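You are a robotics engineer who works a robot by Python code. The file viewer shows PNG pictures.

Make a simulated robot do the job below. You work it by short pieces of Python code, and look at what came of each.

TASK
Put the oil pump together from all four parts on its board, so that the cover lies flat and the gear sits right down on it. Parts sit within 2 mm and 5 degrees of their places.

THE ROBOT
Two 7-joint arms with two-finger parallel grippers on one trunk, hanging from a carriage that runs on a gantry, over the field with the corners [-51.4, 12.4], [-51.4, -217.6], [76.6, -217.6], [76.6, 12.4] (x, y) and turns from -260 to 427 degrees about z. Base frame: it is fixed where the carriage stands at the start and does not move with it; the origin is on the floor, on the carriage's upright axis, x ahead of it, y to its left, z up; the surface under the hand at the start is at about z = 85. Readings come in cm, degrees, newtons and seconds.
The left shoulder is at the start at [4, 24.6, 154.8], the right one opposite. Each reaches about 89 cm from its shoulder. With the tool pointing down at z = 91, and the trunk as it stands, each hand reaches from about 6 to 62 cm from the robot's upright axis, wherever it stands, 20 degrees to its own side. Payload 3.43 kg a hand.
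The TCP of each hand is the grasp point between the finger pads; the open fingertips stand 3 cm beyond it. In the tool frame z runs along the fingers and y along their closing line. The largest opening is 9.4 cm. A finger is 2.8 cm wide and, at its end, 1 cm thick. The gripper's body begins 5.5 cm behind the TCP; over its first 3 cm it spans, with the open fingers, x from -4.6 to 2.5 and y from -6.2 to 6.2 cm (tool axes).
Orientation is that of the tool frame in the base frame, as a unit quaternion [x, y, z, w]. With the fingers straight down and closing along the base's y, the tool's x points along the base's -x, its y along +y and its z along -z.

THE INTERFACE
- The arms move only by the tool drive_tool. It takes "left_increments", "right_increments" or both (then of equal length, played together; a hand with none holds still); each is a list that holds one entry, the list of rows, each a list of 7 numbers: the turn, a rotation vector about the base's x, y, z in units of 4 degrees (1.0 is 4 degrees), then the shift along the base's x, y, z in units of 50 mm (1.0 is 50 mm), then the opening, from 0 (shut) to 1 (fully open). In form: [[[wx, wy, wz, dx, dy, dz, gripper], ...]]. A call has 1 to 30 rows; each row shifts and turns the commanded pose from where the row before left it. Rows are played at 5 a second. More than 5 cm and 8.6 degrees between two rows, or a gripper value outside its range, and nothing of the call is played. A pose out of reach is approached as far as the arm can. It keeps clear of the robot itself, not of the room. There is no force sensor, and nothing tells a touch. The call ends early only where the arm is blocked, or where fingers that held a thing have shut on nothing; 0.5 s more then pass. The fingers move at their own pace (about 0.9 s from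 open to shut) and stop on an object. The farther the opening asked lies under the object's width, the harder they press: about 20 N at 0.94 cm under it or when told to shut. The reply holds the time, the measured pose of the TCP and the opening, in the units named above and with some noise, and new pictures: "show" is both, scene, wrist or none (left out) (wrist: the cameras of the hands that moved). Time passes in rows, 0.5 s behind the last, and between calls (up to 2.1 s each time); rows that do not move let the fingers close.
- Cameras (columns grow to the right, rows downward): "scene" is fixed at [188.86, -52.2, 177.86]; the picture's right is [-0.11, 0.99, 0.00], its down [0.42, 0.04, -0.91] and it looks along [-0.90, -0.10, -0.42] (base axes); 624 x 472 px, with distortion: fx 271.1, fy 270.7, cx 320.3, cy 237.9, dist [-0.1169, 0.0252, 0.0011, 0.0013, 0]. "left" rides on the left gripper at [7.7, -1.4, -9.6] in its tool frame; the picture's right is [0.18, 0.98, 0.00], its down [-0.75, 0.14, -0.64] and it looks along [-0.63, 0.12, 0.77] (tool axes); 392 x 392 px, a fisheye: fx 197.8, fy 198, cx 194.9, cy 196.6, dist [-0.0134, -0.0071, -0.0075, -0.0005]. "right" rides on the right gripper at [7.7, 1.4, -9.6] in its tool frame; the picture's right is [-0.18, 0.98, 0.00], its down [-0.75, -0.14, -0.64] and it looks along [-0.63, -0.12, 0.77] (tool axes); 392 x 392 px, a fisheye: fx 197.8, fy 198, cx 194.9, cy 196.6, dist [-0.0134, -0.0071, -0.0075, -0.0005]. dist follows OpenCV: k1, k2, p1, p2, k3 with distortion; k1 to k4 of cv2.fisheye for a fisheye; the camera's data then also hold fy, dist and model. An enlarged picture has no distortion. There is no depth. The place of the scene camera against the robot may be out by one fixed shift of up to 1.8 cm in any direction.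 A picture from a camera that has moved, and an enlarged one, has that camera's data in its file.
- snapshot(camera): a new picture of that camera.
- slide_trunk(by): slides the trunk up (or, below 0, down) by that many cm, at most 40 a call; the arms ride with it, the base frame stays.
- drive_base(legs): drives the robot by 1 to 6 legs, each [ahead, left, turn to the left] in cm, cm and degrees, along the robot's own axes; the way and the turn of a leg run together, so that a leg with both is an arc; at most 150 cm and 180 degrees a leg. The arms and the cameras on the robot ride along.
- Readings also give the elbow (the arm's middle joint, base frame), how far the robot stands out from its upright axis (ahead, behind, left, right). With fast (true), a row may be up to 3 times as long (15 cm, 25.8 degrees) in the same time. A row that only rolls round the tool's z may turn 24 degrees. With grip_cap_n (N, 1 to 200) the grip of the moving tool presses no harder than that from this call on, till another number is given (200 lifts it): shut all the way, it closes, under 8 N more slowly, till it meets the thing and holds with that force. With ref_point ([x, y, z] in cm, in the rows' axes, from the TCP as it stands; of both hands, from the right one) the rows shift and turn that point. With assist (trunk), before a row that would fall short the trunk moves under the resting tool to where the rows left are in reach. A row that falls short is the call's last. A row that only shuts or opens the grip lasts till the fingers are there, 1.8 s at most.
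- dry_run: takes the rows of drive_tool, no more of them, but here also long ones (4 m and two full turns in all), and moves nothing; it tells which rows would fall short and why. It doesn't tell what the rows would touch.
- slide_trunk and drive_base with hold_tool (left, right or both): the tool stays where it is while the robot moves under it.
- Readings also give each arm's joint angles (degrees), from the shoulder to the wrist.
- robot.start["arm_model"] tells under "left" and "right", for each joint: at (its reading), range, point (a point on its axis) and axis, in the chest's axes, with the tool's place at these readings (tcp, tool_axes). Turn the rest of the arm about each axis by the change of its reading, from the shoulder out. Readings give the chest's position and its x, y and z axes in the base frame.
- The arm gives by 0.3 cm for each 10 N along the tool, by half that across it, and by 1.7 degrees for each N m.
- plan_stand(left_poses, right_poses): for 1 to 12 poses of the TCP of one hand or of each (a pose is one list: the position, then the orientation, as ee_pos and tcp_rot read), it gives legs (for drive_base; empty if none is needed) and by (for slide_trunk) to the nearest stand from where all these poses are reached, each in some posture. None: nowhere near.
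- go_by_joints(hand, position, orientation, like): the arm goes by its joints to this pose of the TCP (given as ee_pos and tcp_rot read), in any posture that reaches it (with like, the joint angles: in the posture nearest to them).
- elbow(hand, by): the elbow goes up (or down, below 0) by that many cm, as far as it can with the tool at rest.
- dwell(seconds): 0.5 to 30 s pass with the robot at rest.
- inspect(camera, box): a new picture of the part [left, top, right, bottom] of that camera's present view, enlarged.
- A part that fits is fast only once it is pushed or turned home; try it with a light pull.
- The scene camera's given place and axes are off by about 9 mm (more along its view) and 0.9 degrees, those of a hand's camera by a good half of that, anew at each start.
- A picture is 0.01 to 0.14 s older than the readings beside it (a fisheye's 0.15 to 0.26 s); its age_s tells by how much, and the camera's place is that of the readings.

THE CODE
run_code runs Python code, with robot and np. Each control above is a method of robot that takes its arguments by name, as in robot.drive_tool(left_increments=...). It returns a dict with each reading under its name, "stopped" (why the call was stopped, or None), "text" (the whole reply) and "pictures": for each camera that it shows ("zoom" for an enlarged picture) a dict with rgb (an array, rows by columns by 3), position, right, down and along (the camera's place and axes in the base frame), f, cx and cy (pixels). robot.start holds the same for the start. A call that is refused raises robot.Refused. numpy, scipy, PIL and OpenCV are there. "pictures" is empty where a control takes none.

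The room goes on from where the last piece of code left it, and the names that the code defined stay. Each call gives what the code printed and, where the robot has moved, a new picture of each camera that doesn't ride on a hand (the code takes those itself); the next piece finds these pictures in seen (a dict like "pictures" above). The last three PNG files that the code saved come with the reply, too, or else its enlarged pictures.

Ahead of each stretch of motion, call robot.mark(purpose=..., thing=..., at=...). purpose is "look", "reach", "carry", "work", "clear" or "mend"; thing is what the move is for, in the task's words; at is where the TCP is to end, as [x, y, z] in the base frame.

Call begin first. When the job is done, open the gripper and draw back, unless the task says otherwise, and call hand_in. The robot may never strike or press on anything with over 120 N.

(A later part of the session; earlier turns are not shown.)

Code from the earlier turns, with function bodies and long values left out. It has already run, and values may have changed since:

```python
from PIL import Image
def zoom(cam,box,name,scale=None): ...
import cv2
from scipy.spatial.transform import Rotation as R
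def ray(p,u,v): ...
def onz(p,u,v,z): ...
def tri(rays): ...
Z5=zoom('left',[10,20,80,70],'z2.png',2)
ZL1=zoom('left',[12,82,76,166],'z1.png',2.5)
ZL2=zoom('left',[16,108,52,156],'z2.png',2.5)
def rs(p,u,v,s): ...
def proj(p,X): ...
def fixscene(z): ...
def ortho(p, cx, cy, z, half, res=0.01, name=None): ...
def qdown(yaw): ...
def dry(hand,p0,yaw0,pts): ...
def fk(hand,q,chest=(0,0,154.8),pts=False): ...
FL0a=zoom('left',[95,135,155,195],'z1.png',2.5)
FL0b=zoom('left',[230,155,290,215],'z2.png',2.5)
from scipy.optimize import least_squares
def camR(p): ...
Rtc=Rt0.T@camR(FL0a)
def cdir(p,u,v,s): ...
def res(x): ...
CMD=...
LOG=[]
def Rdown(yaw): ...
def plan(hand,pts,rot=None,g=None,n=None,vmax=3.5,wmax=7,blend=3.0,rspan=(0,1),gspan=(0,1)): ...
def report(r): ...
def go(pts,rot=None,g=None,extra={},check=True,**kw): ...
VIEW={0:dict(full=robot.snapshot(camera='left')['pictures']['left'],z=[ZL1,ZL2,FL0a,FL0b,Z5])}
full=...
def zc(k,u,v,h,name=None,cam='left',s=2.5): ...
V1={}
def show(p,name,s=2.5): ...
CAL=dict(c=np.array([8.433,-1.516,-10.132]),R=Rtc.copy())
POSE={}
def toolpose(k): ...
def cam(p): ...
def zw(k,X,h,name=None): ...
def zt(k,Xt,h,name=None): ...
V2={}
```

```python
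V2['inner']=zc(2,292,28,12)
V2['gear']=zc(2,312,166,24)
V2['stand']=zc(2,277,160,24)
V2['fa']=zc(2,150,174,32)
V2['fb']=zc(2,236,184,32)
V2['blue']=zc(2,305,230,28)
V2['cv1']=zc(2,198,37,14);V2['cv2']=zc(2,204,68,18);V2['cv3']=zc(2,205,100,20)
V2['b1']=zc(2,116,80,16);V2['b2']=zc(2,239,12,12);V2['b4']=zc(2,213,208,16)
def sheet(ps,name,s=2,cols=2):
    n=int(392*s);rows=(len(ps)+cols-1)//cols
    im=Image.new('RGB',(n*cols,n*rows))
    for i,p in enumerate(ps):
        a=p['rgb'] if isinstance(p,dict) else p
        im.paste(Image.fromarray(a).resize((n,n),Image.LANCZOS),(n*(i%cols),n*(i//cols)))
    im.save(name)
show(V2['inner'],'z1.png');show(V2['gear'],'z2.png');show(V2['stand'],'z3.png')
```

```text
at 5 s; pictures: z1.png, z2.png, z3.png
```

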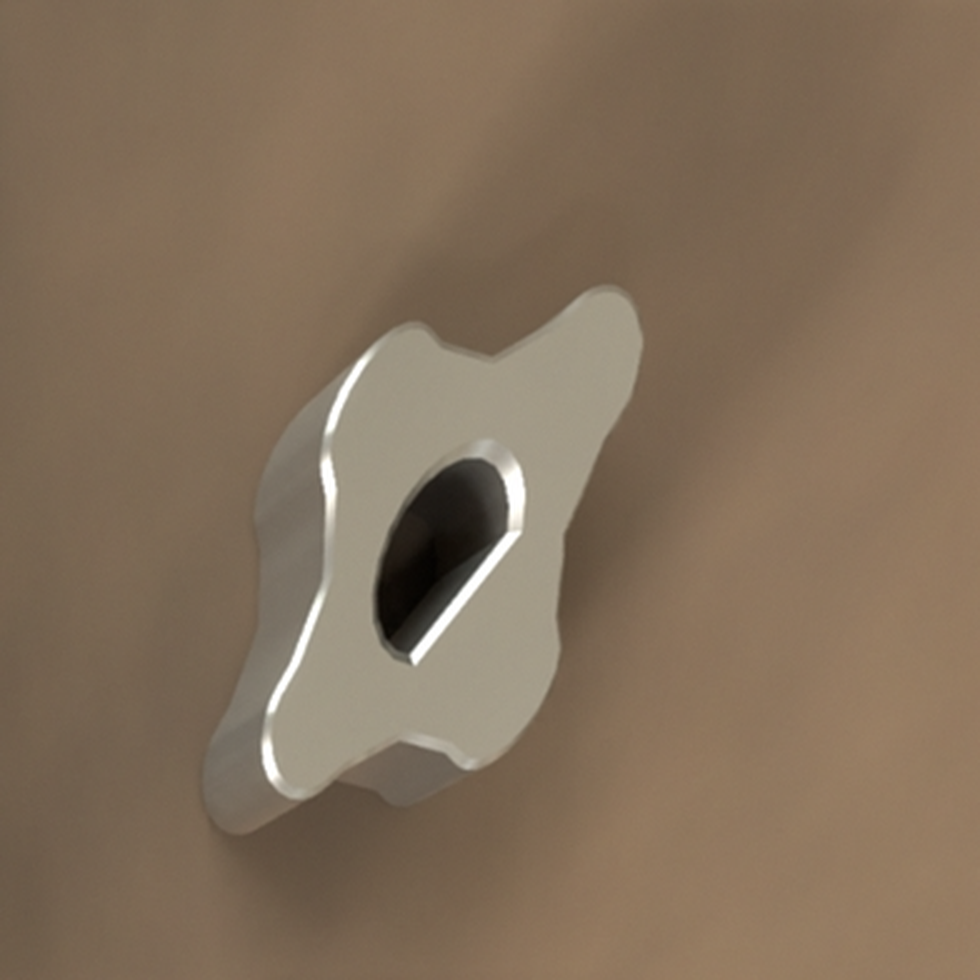

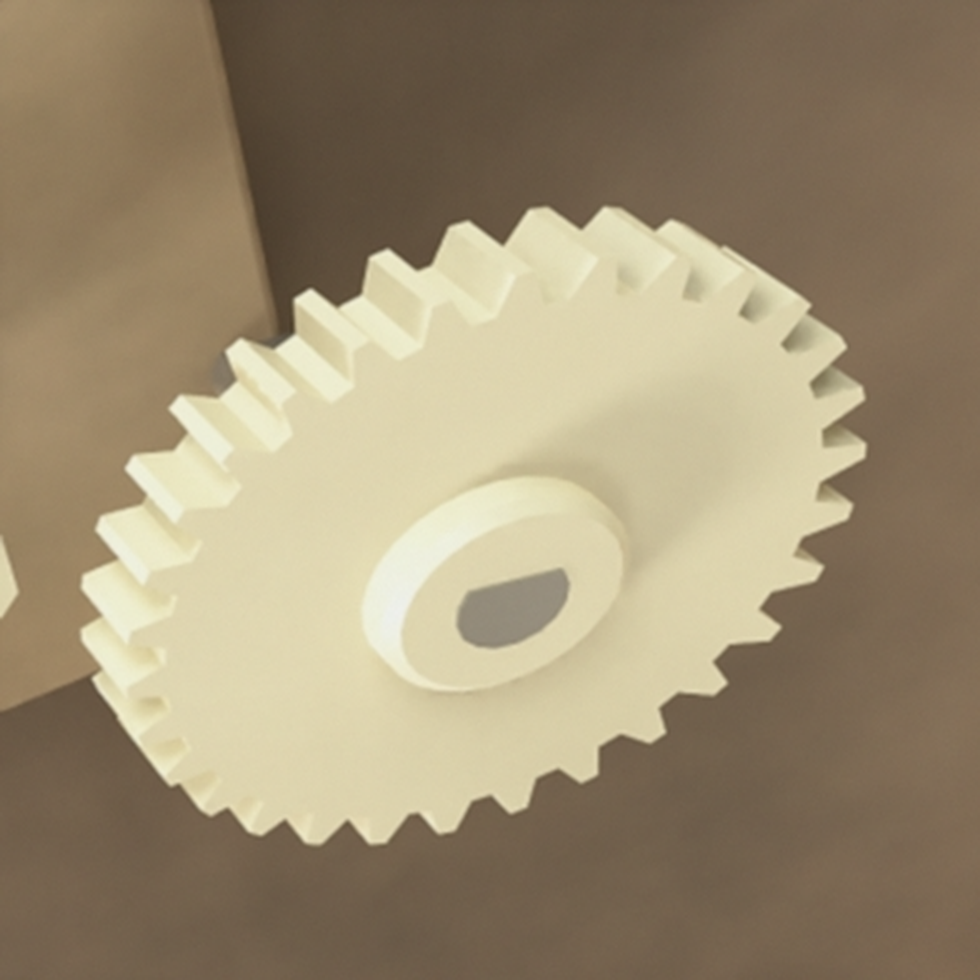

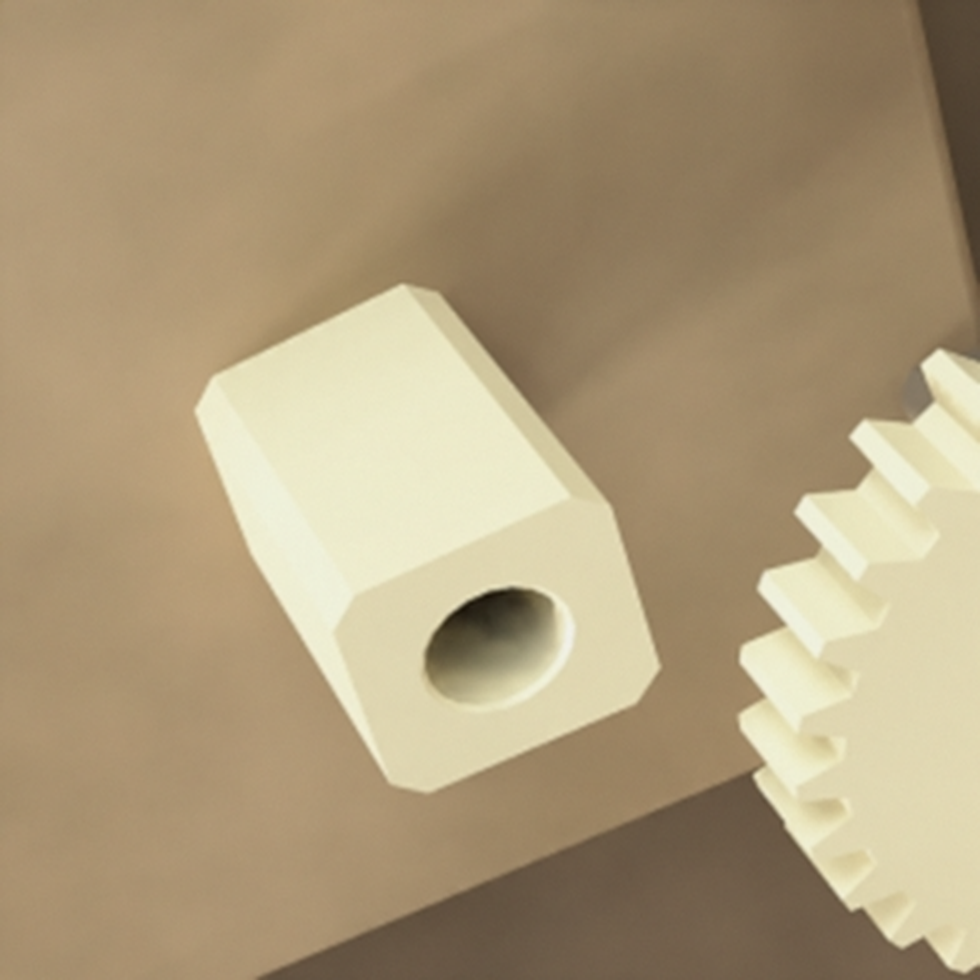

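```python
show(V2['fa'],'z1.png');show(V2['fb'],'z2.png');show(V1['outer'],'z3.png')
```

```text
at 5 s; pictures: z1.png, z2.png, z3.png
```

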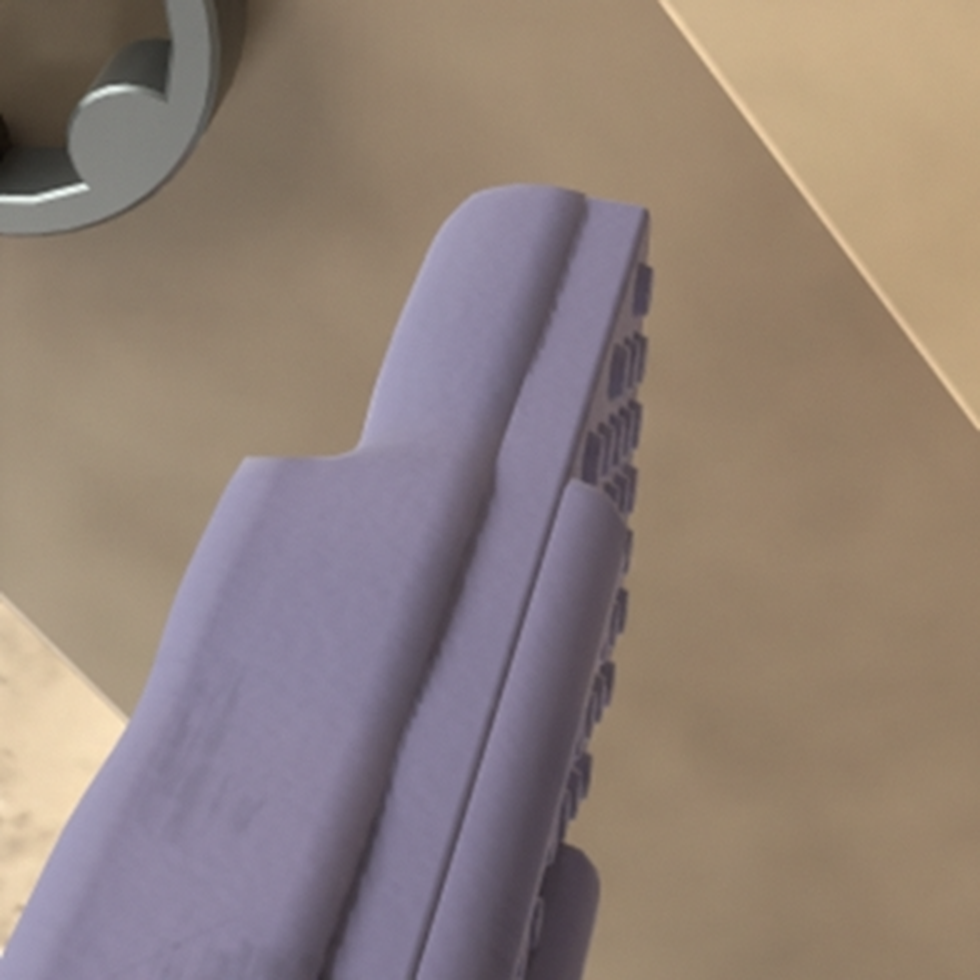

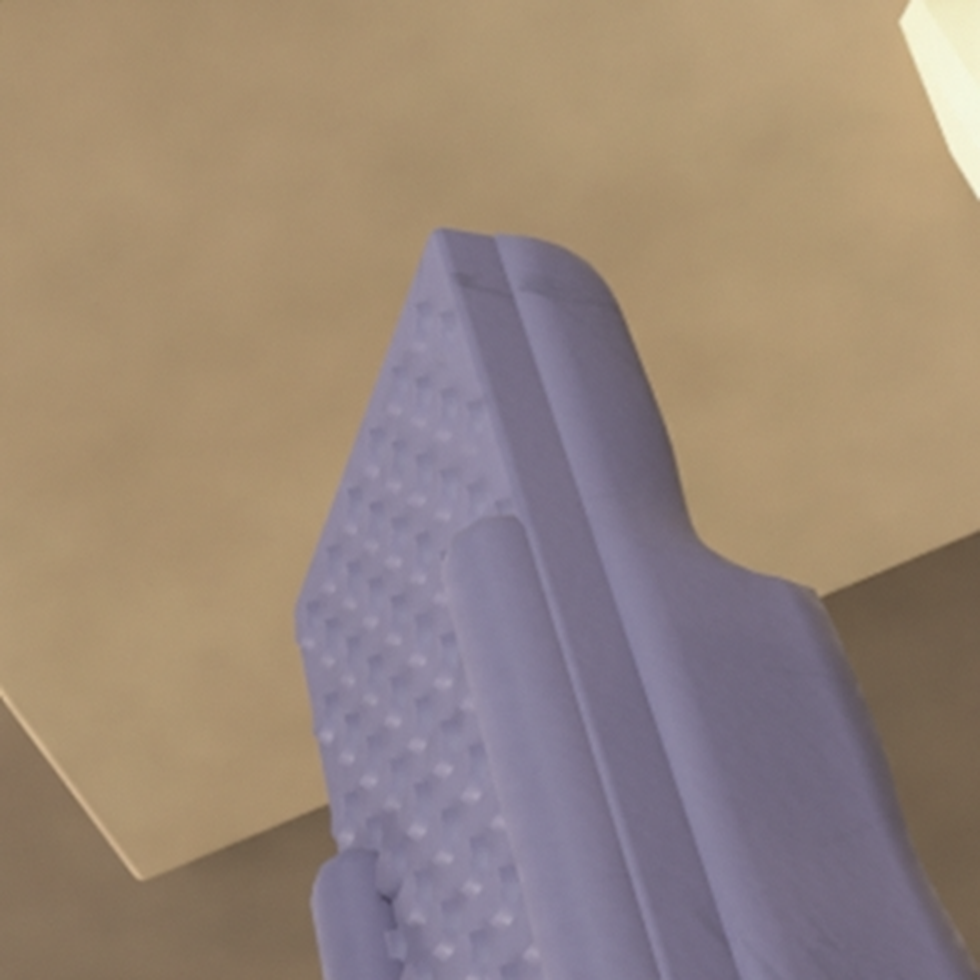

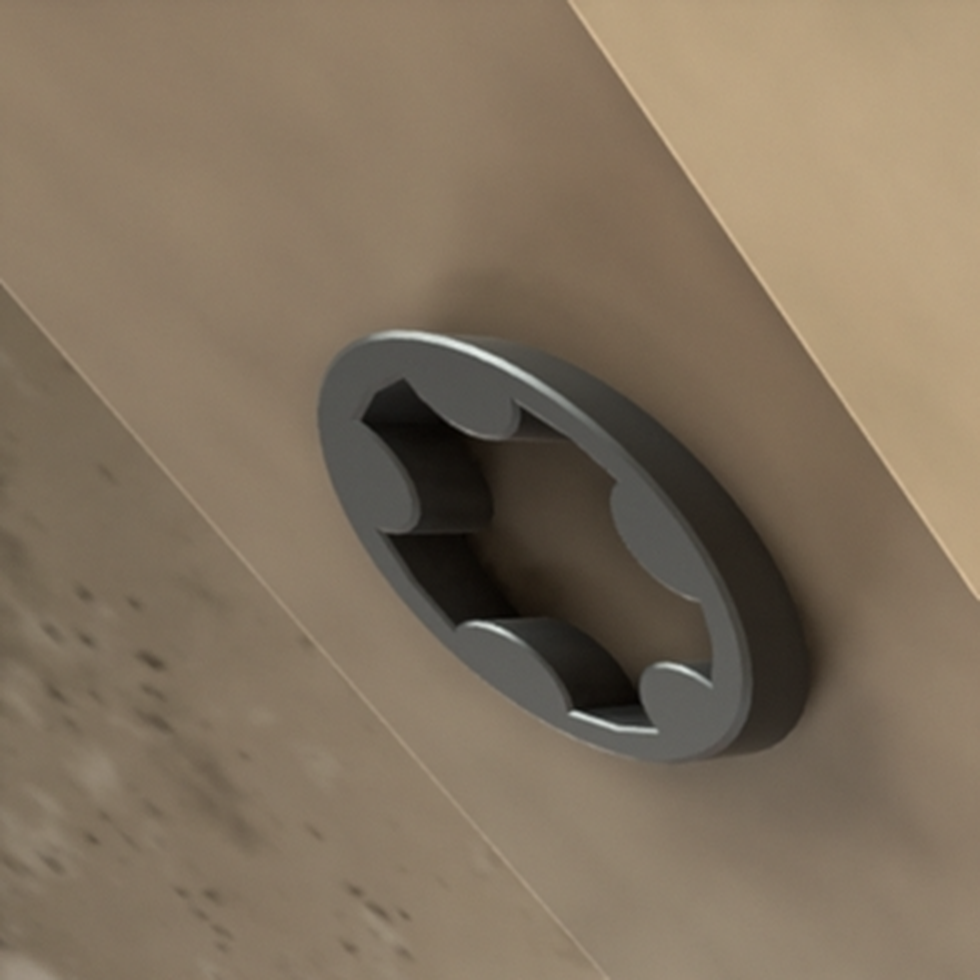

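```python
OBS=[]
def ob(p,d,s=2.5,sig=1.0):
    for n,(u,v) in d.items(): OBS.append((n,p['k'],cdir(p,u,v,s),sig*0.7/max(p['f'],600)))
ob(V1['gear'],dict(s0=(101,367),s1=(238,337),s2=(261,351),s3=(320,492),s4=(311,516),s5=(183,546),s6=(158,533),s7=(88,392),sb0=(188,270),sb1=(310,239),sb2=(334,252),gd0=(602,561),gd1=(672,561)))
ob(V2['stand'],dict(s0=(354,595),s1=(571,497),s2=(610,506),s3=(661,666),s4=(639,701),s5=(429,793),s6=(392,785),s7=(333,630),sb0=(214,377),sb1=(404,284),sb2=(439,292)))
ob(V2['gear'],dict(gd0=(469,591),gd1=(563,568)))
ob(Z5,dict(gd0=(322,233),gd1=(352,249),s0=(102,36),s7=(100,51),s1=(160,53)),2,1.5)
ob(V1['inner'],dict(id0=(569,544),id1=(494,631),iv0=(516,357),iv1=(609,570),iv2=(497,693),iv3=(400,492)))
ob(V2['inner'],dict(id0=(522,532),id1=(414,666),iv0=(493,361),iv1=(563,535),iv2=(402,735),iv3=(331,583)))
ob(V1['outer'],{'o%d'%i:x for i,x in enumerate([(404,378),(512,398),(620,480),(703,601),(713,687),(657,733),(568,712),(455,630),(381,531),(358,420)])})
ob(V2['outer'],{'o%d'%i:x for i,x in enumerate([(310,394),(446,377),(570,436),(660,558),(662,668),(586,751),(476,764),(345,703),(264,604),(247,474)])})
ob(V1['cover'],dict(ch1=(733,398),ch0=(771,585),ch2=(799,729)))
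ob(V2['cover'],dict(ch1=(367,351),ch0=(402,661),ch2=(402,894)))
ob(V1['blue'],dict(blk1=(176,505),blk2=(480,514),c2=(919,301),bolt=(326,575)),sig=1.5)
ob(ZL2,dict(blk1=(420,157),blk2=(683,265),bolt=(541,258)))
ob(ZL1,dict(c2=(641,735)),sig=2)
FOBS=[(0,1,-1,cdir(FL0a,694,315,2.5)),(0,-1,-1,cdir(FL0a,701,727,2.5)),(0,1,1,cdir(FL0b,374,272,2.5)),(0,-1,1,cdir(FL0b,205,645,2.5)),
(1,1,-1,cdir(V1['fa'],633,226,2.5)),(1,1,1,cdir(V1['fb'],449,246,2.5)),(1,-1,1,cdir(V1['fb'],297,618,2.5)),
(2,1,-1,cdir(V2['fa'],649,207,2.5)),(2,1,1,cdir(V2['fb'],436,228,2.5)),(2,-1,1,cdir(V2['fb'],294,612,2.5))]
def meas(k):
    r=LOG[k]['r'];p,Rt=fk('left',r['left_joint angles'])
    f=VIEW[k]['full'];Rc=camR(f)@Rtc.T;pc=f['position']-Rc@np.array([7.7,-1.4,-9.6])
    return dict(fk=(p,Rt),ee=(np.array(r['left_ee_pos']),R.from_quat(r['left_tcp_rot']).as_matrix()),cam=(pc,Rc),cmd=(LOG[k]['cmd']['p'],LOG[k]['cmd']['R'].as_matrix()))
for k in range(3):
    m=meas(k)
    for n in ('fk','ee','cam'): print(k,n,m[n][0]-m['cmd'][0],R.from_matrix(m[n][1]@m['cmd'][1].T).as_rotvec(degrees=True))
LEVEL=[['s%d'%i for i in range(8)],['o%d'%i for i in range(10)]+['iv%d'%i for i in range(4)]+['id0','id1'],['ch1','ch2'],['blk1','blk2']]
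def BA(sp=0.05,sr=0.1,verbose=True):
    global PTS,FING
    names=sorted({o[0] for o in OBS});ks=sorted({o[1] for o in OBS}|{f[0] for f in FOBS})
    pri={k:fk('left',LOG[k]['r']['left_joint angles']) for k in ks}
    X0=[]
    for n in names:
        X0.append(tri([(pri[k][0]+pri[k][1]@CAL['c'],pri[k][1]@CAL['R']@d) for m,k,d,s in OBS if m==n])[0])
    x0=np.r_[CAL['c'],0,0,0,1.38,0.08,np.zeros(7*len(ks)),np.ravel(X0)]
    def unpack(x):
        c=x[:3];Rc=R.from_rotvec(x[3:6],degrees=True).as_matrix()@Rtc;D=x[8:8+7*len(ks)].reshape(-1,7)
        po={k:(pri[k][0]+D[i,:3],R.from_rotvec(D[i,3:6],degrees=True).as_matrix()@pri[k][1]) for i,k in enumerate(ks)}
        return c,Rc,D,po,dict(zip(names,x[8+7*len(ks):].reshape(-1,3)))
    def f(x):
        c,Rc,D,po,X=unpack(x);o=[]
        for n,k,d,s in OBS:
            v=Rc.T@(po[k][1].T@(X[n]-po[k][0])-c);o+=list((v/np.linalg.norm(v)-d)/s)
        for k,sx,sy,d in FOBS:
            w=LOG[k]['r']['left_width']+D[ks.index(k),6]
            v=Rc.T@(np.array([sx*x[6],sy*(w/2+x[7]),3])-c);o+=list((v/np.linalg.norm(v)-d)/0.001)
        o+=list((D[:,:3]/sp).ravel())+list((D[:,3:6]/sr).ravel())+list(D[:,6]/0.04)
        o+=list((c-[7.7,-1.4,-9.6])/0.6)+list(x[3:6]/0.5)+[(x[6]-1.39)/0.03,(x[7]-0.06)/0.05]
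        for g in LEVEL:
            z=np.array([X[n][2] for n in g]);o+=list((z-z.mean())/0.02)
        return np.array(o)
    s=least_squares(f,x0,loss='soft_l1',f_scale=2)
    c,Rc,D,po,X=unpack(s.x);sd=np.sqrt(np.diag(np.linalg.inv(s.jac.T@s.jac)))
    print('cam',s.x[:8],'\n sd',sd[:8]);print(D)
    rr=np.linalg.norm(s.fun[:3*(len(OBS)+len(FOBS))].reshape(-1,3),axis=1);print('res rms',np.sqrt((rr**2).mean()),[(OBS[i][:2] if i<len(OBS) else 'f',round(rr[i],1)) for i in np.argsort(-rr)[:6]])
    CAL['c']=c;CAL['R']=Rc;POSE.update(po);PTS=X;FING=s.x[6:8]
    if verbose:
        for i,n in enumerate(names): print(n,X[n],sd[8+7*len(ks)+3*i:][:3])
BA()
```

```text
0 fk [0.008 0.005 0.05 ] [ 0.004 -0.056 -0.005]
0 ee [ 0.11 -0.2  -0.12] [0.    0.    0.115]
0 cam [0.04 0.04 0.02] [0. 0. 0.]
1 fk [-0.031  0.043 -0.042] [0.107 0.092 0.194]
1 ee [-0.03  0.08 -0.14] [ 0.112 -0.022 -0.013]
1 cam [ 0.027  0.026 -0.045] [0.137 0.006 0.143]
2 fk [0.092 0.074 0.048] [ 0.14  -0.077 -0.032]
2 ee [0.13 0.13 0.1 ] [ 0.108 -0.039  0.122]
2 cam [0.163 0.092 0.068] [ 0.032 -0.166 -0.049]
cam [  8.531  -1.543 -10.341  -0.061   0.105   0.038   1.375   0.069] 
 sd [0.097 0.044 0.132 0.12  0.25  0.096 0.014 0.036]
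[[-0.009 -0.011  0.011 -0.036  0.027 -0.018 -0.024]
 [ 0.025  0.038 -0.039  0.02  -0.039 -0.023  0.008]
 [-0.015 -0.025  0.027  0.008  0.015  0.037  0.019]]
res rms 0.4603799770452192 [(('iv3', 1), np.float64(1.3)), (('s1', 1), np.float64(1.2)), ('f', np.float64(1.2)), (('iv3', 2), np.float64(1.2)), ('f', np.float64(1.0)), (('c2', 0), np.float64(0.9))]
blk1 [40.82  10.305 87.687] [0.149 0.093 0.183]
blk2 [41.753 14.064 87.688] [0.149 0.084 0.182]
bolt [41.978 12.004 88.155] [0.153 0.092 0.19 ]
c2 [40.442 20.041 86.343] [0.175 0.079 0.214]
ch0 [11.218  9.456 87.095] [0.089 0.07  0.211]
ch1 [ 8.004 10.599 86.733] [0.089 0.069 0.207]
ch2 [14.199  7.933 86.731] [0.095 0.076 0.206]
gd0 [25.451 15.93  90.12 ] [0.115 0.054 0.178]
gd1 [25.587 16.593 90.119] [0.115 0.054 0.178]
id0 [10.416 21.163 85.921] [0.094 0.058 0.211]
id1 [10.711 20.432 85.921] [0.094 0.058 0.211]
iv0 [ 9.48  20.997 85.92 ] [0.094 0.059 0.211]
iv1 [10.592 21.442 85.917] [0.094 0.059 0.211]
iv2 [11.03  20.35  85.918] [0.094 0.058 0.211]
iv3 [ 9.942 19.899 85.927] [0.093 0.058 0.211]
o0 [11.385 -3.395 85.919] [0.094 0.141 0.211]
o1 [11.811 -2.353 85.922] [0.094 0.134 0.211]
o2 [12.646 -1.833 85.921] [0.096 0.131 0.211]
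o3 [13.772 -1.908 85.921] [0.099 0.133 0.211]
o4 [14.515 -2.566 85.921] [0.102 0.139 0.211]
o5 [14.773 -3.677 85.922] [0.103 0.148 0.211]
o6 [14.388 -4.596 85.922] [0.103 0.155 0.211]
o7 [13.415 -5.157 85.92 ] [0.1   0.159 0.211]
o8 [12.444 -5.071 85.918] [0.097 0.156 0.211]
o9 [11.591 -4.328 85.918] [0.095 0.149 0.211]
s0 [23.069 11.461 88.985] [0.11  0.061 0.179]
s1 [23.055 12.863 88.978] [0.109 0.058 0.179]
s2 [23.227 13.056 88.993] [0.11  0.058 0.179]
s3 [24.618 13.096 88.996] [0.115 0.059 0.179]
s4 [24.829 12.913 88.995] [0.116 0.059 0.179]
s5 [24.873 11.505 88.992] [0.117 0.062 0.179]
s6 [24.693 11.304 88.985] [0.116 0.062 0.179]
s7 [23.258 11.262 88.996] [0.111 0.061 0.179]
sb0 [23.044 11.457 85.857] [0.118 0.067 0.195]
sb1 [23.01  12.854 85.849] [0.118 0.064 0.195]
sb2 [23.183 13.056 85.867] [0.118 0.064 0.195]
at 5 s; pictures: none, as the robot has not moved
```

```python
oc=np.mean([PTS['o%d'%i] for i in range(10)],0);print(oc)
r=go([[oc[0],oc[1],92.5],[oc[0],oc[1],89.0]],-40,0.6,n=8,blend=2.5)
def newview(name='z1.png'):
    k=len(LOG)-1
    VIEW[k]=dict(full=full('left',name),z=[]);VIEW[k]['full']['k']=k;return k
k=newview()
V3={}
V3['outer']=zw(k,oc,40,'z2.png')
V3['fa']=zc(k,150,174,32);V3['fb']=zc(k,236,184,32)
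V3['stand']=zw(k,[24,12.2,87.5],20,'z3.png')
```

```text
[13.074 -3.488 85.92 ]
# 3 t 7.3 stopped None 
 cmd [13.074 -3.488 89.   ] ee [13.11, -3.29, 89.06] fk [13.125 -3.469 89.054] rot err [ 0.049 -0.066  0.038] w 5.74 q [-10.9, 8.0, -67.1, 85.4, 23.9, -72.4, 4.3]
at 7 s; pictures: scene, z1.png, z2.png, z3.png
```

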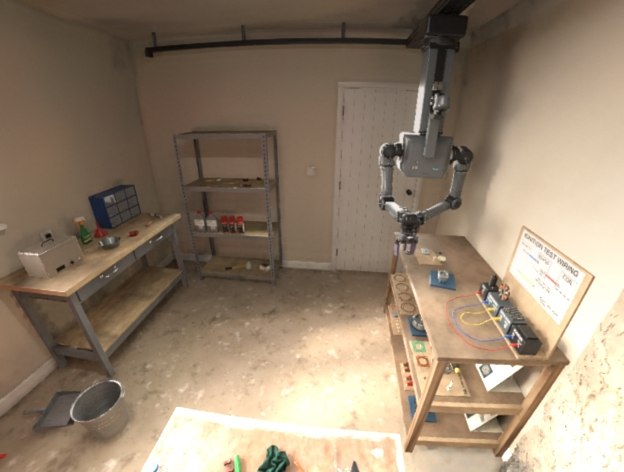

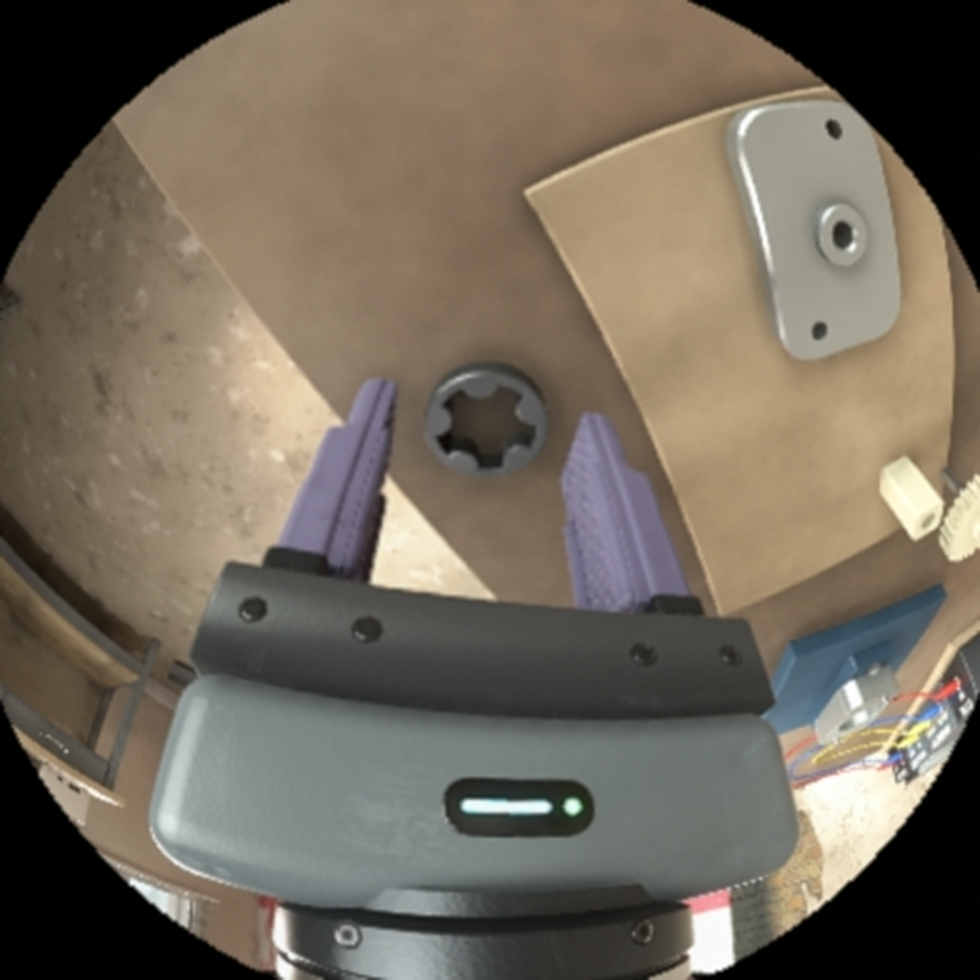

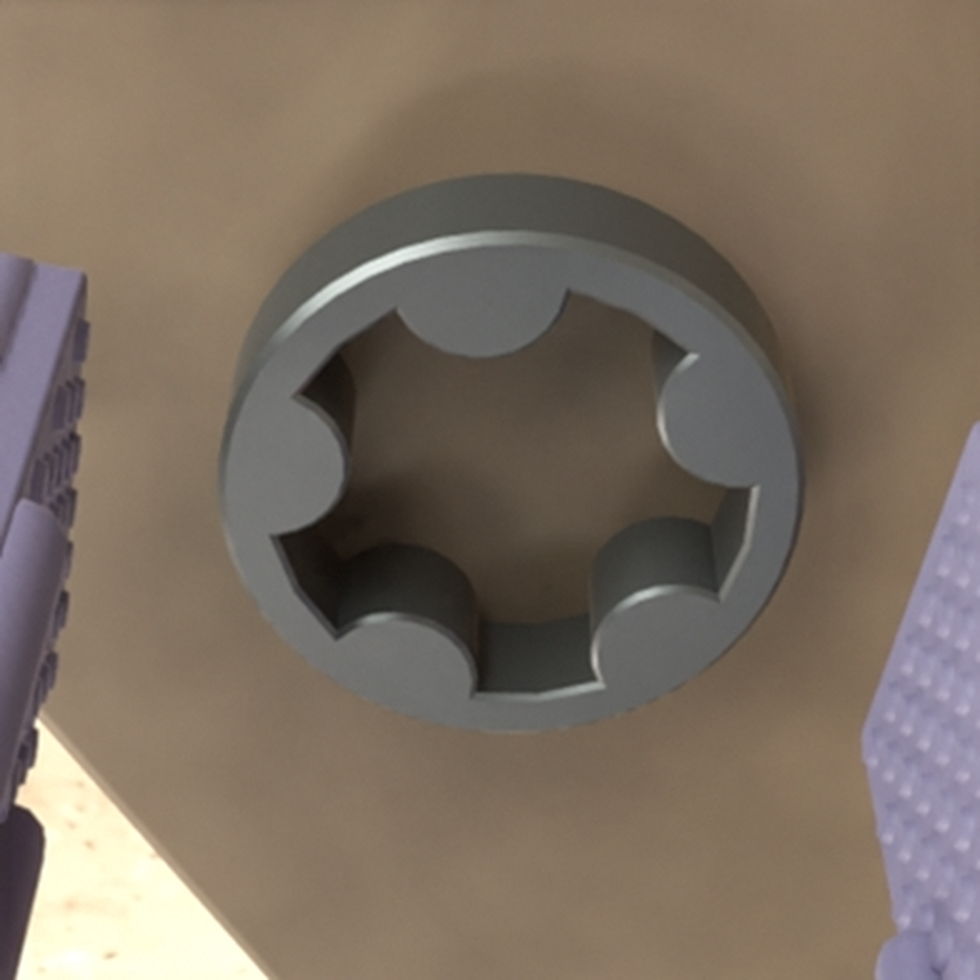

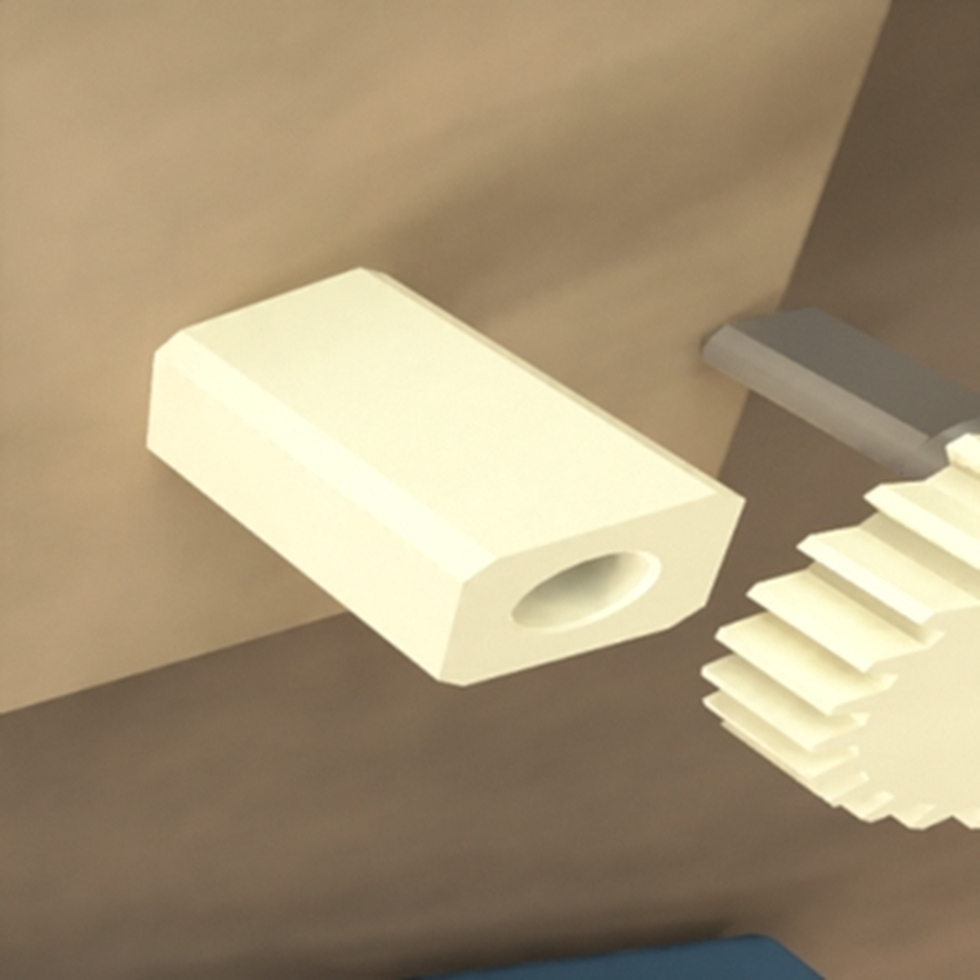

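```python
V3['cover']=zw(3,PTS['ch0'],22);V3['cv3']=zw(3,PTS['ch2'],22);V3['cv1']=zw(3,PTS['ch1'],12)
V3['gear']=zw(3,[25.7,16.2,87.5],14)
ob(V3['outer'],{'o%d'%i:x for i,x in enumerate([(398,305),(567,286),(699,353),(759,485),(722,602),(605,688),(471,698),(337,641),(270,535),(291,397)])})
ob(V3['stand'],dict(s0=(500,558),s1=(719,491),s2=(745,500),s3=(705,605),s5=(463,685),s6=(440,680),s7=(463,584),sb0=(183,330),sb1=(361,267)))
BA(verbose=False)
oc=np.mean([PTS['o%d'%i] for i in range(10)],0);t,Rt=POSE[3];print(oc,Rt.T@(oc-t),PTS['sb0'])
ic=np.mean([PTS['iv%d'%i] for i in range(4)],0);print(ic)
def circ(c,r,z=None,n=120):
    a=np.linspace(0,2*np.pi,n,endpoint=False)
    return np.stack([c[0]+r*np.cos(a),c[1]+r*np.sin(a),np.full(n,c[2] if z is None else z)],1)
def overlay(p,curves,name,s=2.5):
    im=np.array(Image.fromarray(p['rgb']).resize((int(p['rgb'].shape[1]*s),int(p['rgb'].shape[0]*s)),Image.LANCZOS))
    cols=[(255,0,0),(0,255,0),(0,128,255),(255,255,0),(255,0,255),(0,255,255)]
    for i,C in enumerate(curves):
        for u,v in (proj(p,C)+.5)*s-.5:
            if abs(u)<5000 and abs(v)<5000: cv2.circle(im,(int(round(u*16)),int(round(v*16))),16,cols[i%6],-1,cv2.LINE_AA,4)
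    if name: Image.fromarray(im).save(name)
    return im
overlay(cam(V3['outer']),[circ(oc,2.05,oc[2]-0.05),circ(oc,2.05,oc[2]-0.9)],'z1.png')
ortho(cam(V3['outer']),oc[0],oc[1],oc[2],2.5,0.005,'z2.png')
ortho(cam(V1['inner']),ic[0],ic[1],ic[2],2.5,0.005,'z3.png')
```

```text
cam [  8.492  -1.569 -10.377  -0.138   0.298  -0.001   1.374   0.072] 
 sd [0.088 0.033 0.126 0.087 0.169 0.079 0.014 0.036]
[[-0.01  -0.013  0.012 -0.04   0.029 -0.019 -0.023]
 [ 0.023  0.036 -0.036  0.002 -0.039 -0.029  0.009]
 [-0.006 -0.008  0.014  0.016  0.012  0.077  0.018]
 [-0.006 -0.014  0.008  0.025 -0.005 -0.031 -0.   ]]
res rms 0.5229738736009715 [(('iv3', 1), np.float64(1.3)), ('f', np.float64(1.2)), (('iv3', 2), np.float64(1.2)), (('s1', 1), np.float64(1.2)), (('o0', 1), np.float64(1.1)), ('f', np.float64(1.0))]
[13.06  -3.38  86.012] [0.112 0.036 3.05 ] [23.001 11.502 85.901]
[10.229 20.69  86.013]
at 7 s; pictures: z1.png, z2.png, z3.png
```

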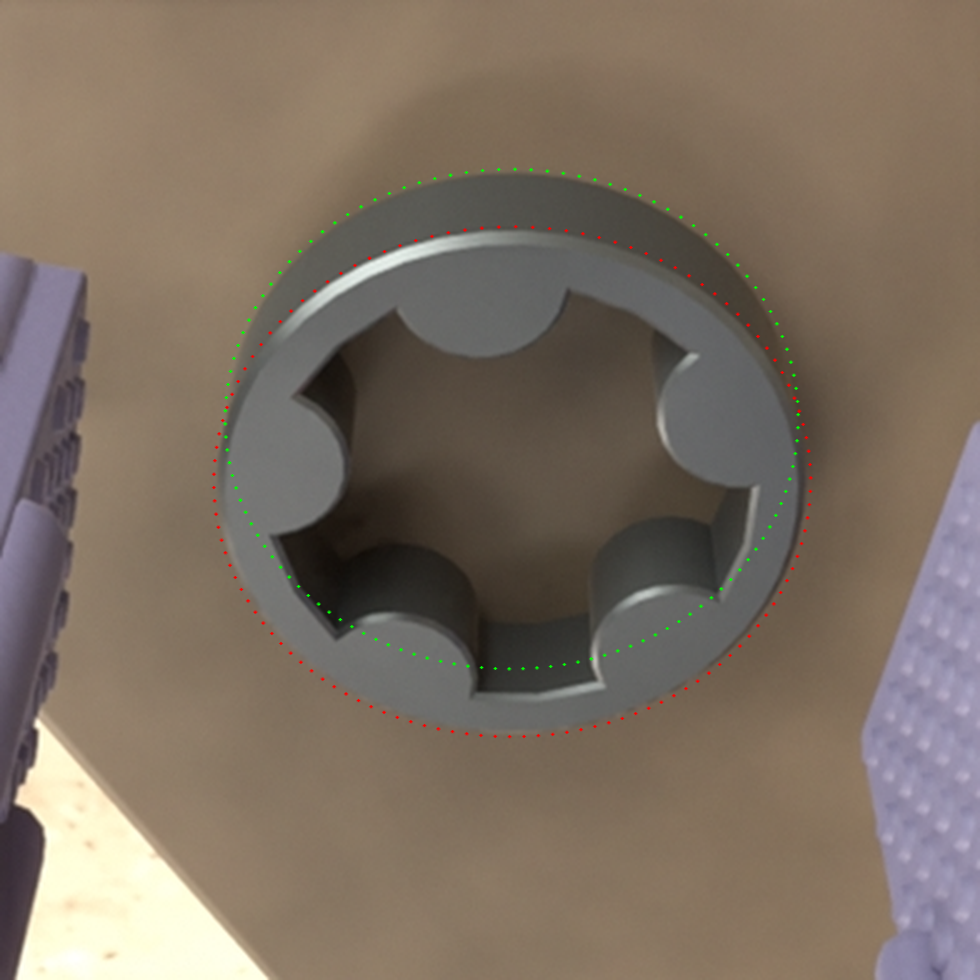

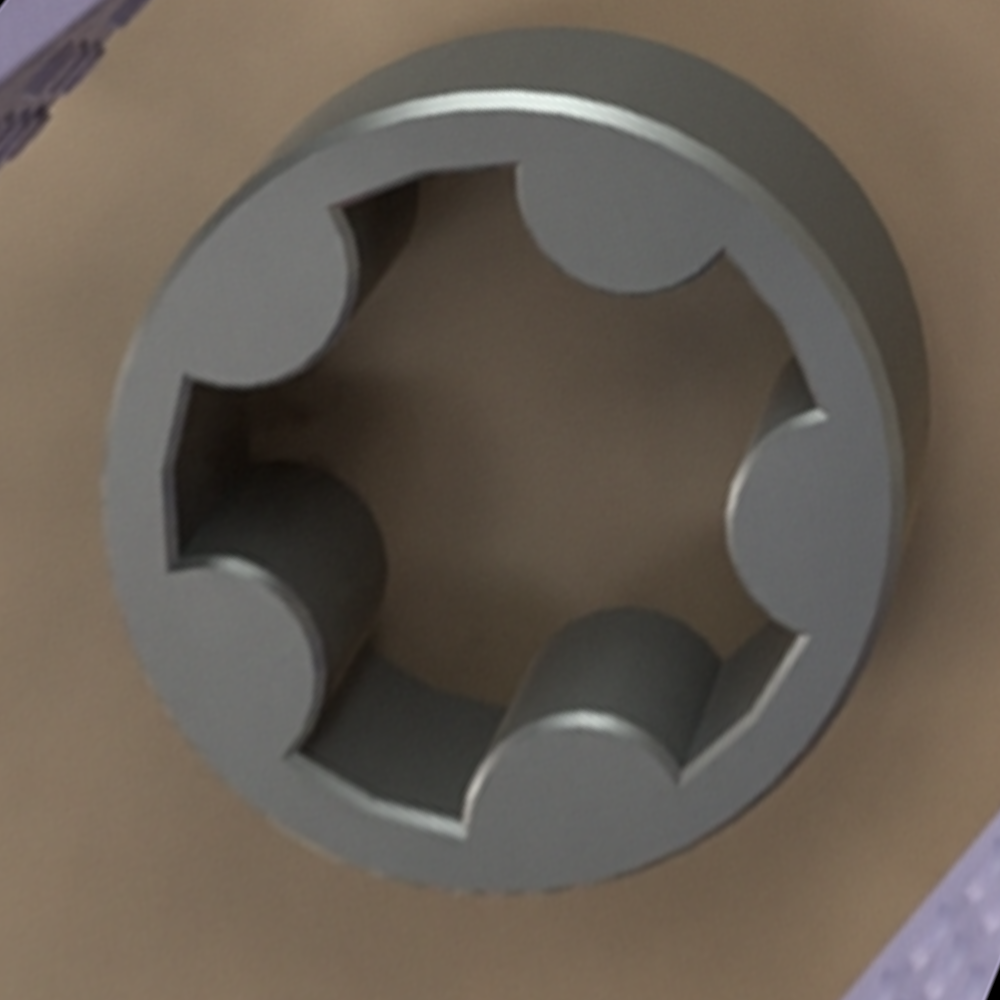

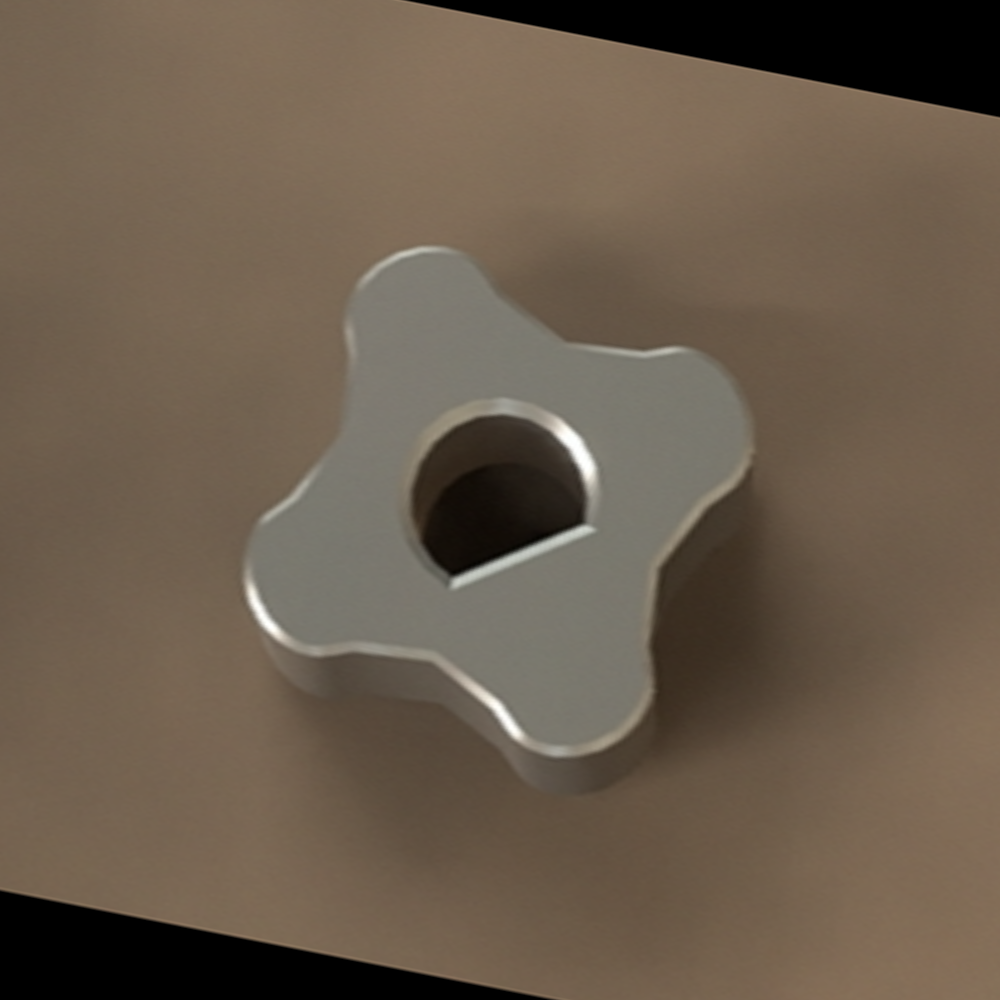

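```python
def run(rows,c,**extra):
    r=robot.drive_tool(left_increments=[rows],**extra);CMD['left']=c;report(r);return r
rows,c=plan('left',[[13.03,-3.40,88.45]],None,0.5,n=3)
rows+=[[0,0,0,0,0,0,0.0]];c['g']=0.0
r=run(rows,c)
k=newview(None)
V4={'outer':zt(k,[0,0,2.6],44,'z1.png')}
V4['fa']=zt(k,[0,-2.1,2.5],32);V4['fb']=zt(k,[0,2.1,2.5],32)
V4['outer2']=zt(k,[0,0,2.6],32)
V4['stand']=zw(k,[24,12.2,87.5],20,'z2.png')
V4['cover']=zw(k,PTS['ch0'],22)
```

```text
# 4 t 9.2 stopped None 
 cmd [13.03 -3.4  88.45] ee [12.97, -3.38, 88.42] fk [13.08  -3.395 88.501] rot err [ 0.044 -0.113  0.069] w 3.98 q [-11.1, 7.7, -66.6, 84.3, 23.4, -71.4, 4.4]
at 9 s; pictures: scene, z1.png, z2.png
```

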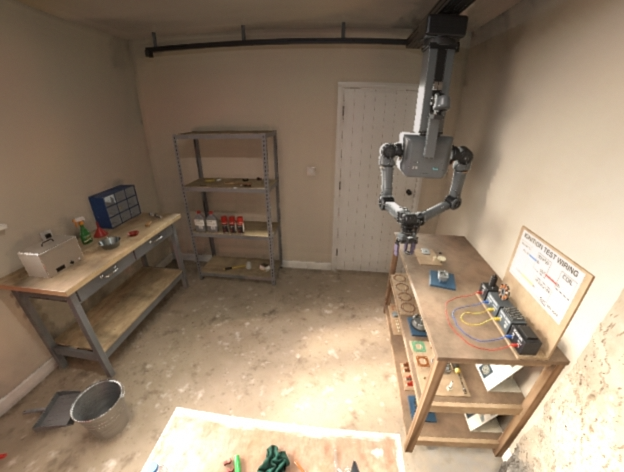

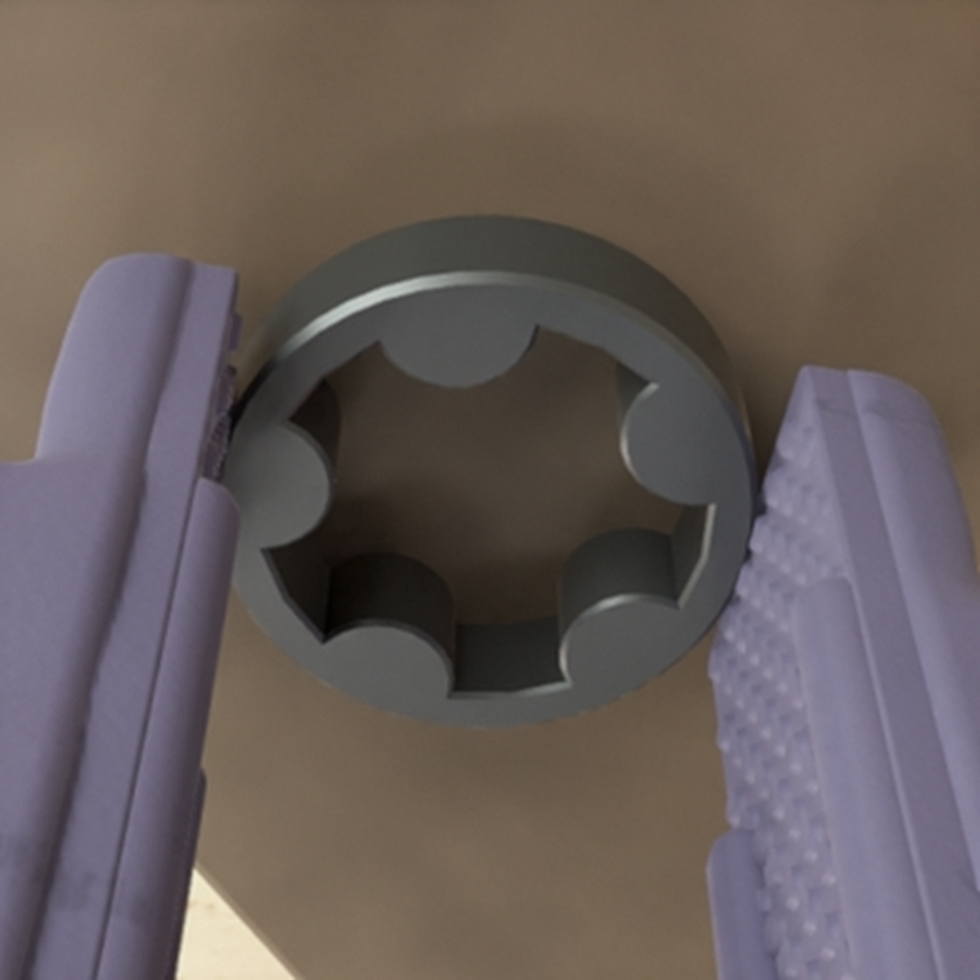

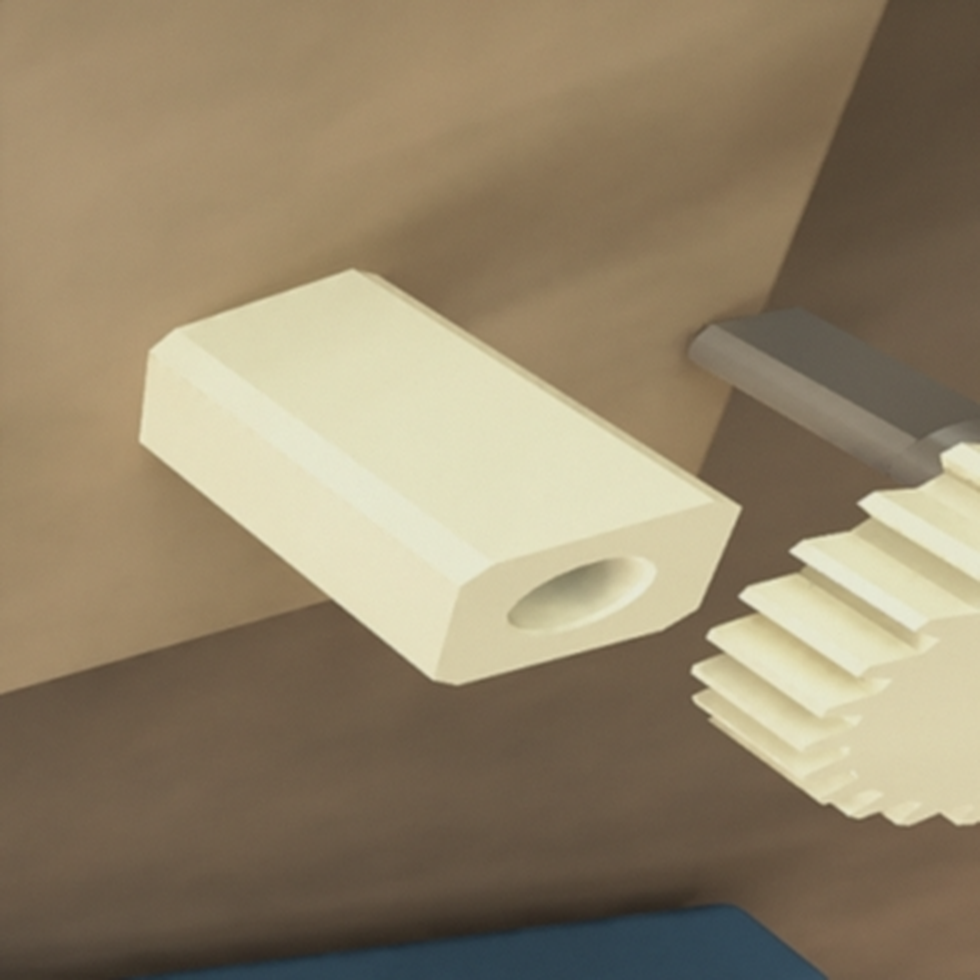

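```python
ob(V4['stand'],dict(s0=(495,564),s1=(713,501),s2=(741,509),s3=(698,609),s5=(457,685),s6=(434,679),s7=(457,586),sb0=(177,329),sb1=(354,268)))
FOBS+=[(4,1,-1,cdir(V4['outer'],238,269,2.5)),(4,1,1,cdir(V4['outer'],803,364,2.5)),(4,-1,1,cdir(V4['outer'],709,656,2.5))]
BA(verbose=False)
for n in('blk1','blk2','bolt','c2','o0','sb0'): print(n,PTS[n])
ortho(cam(VIEW[0]['z'][-1]),46.6,10.8,89.95,5,0.01,'z1.png')
ortho(cam(V1['blue']),46.6,10.8,89.95,5,0.01,'z2.png')
p0=CMD['left']['p']
for yaw in (-115,-60,-30,0,20,31,45,65):
    print(yaw,dry('left',p0,-40,[[p0[0],p0[1],94,-40],[46.6,10.8,99.5,yaw],[46.6,10.8,93,yaw]]))
for yaw in (40,67,90):
    print('gear',yaw,dry('left',p0,-40,[[p0[0],p0[1],94,-40],[46.6,10.8,99.5,-14],[25.7,16.3,97,yaw],[25.7,16.3,92,yaw],[25.7,16.3,99,yaw],[46.6,10.8,99.5,yaw-100],[46.6,10.8,94,yaw-100]]))
```

```text
cam [  8.508  -1.558 -10.384  -0.103   0.255   0.007   1.375   0.076] 
 sd [0.078 0.031 0.11  0.083 0.162 0.076 0.013 0.028]
[[-0.012 -0.013  0.012 -0.04   0.036 -0.02  -0.022]
 [ 0.025  0.03  -0.035  0.014 -0.048 -0.027  0.009]
 [ 0.004 -0.008  0.026  0.022  0.014  0.066  0.017]
 [-0.002 -0.02   0.029  0.043 -0.018 -0.036  0.   ]
 [-0.014  0.013 -0.034 -0.037  0.017  0.02   0.001]]
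res rms 0.5221570445813664 [('f', np.float64(1.4)), (('iv3', 1), np.float64(1.3)), (('s1', 1), np.float64(1.2)), (('iv3', 2), np.float64(1.2)), (('o0', 1), np.float64(1.1)), (('o6', 2), np.float64(1.0))]
blk1 [40.759 10.34  87.706]
blk2 [41.691 14.094 87.707]
bolt [41.917 12.036 88.171]
c2 [40.376 20.065 86.374]
o0 [11.378 -3.279 86.039]
sb0 [23.006 11.497 85.924]
-115 every row is in reach
-60 every row is in reach
-30 every row is in reach
0 every row is in reach
20 every row is in reach
31 every row is in reach
45 every row is in reach
65 every row is in reach
gear 40 every row is in reach
gear 67 every row is in reach
gear 90 every row is in reach
at 9 s; pictures: scene, z1.png, z2.png
```

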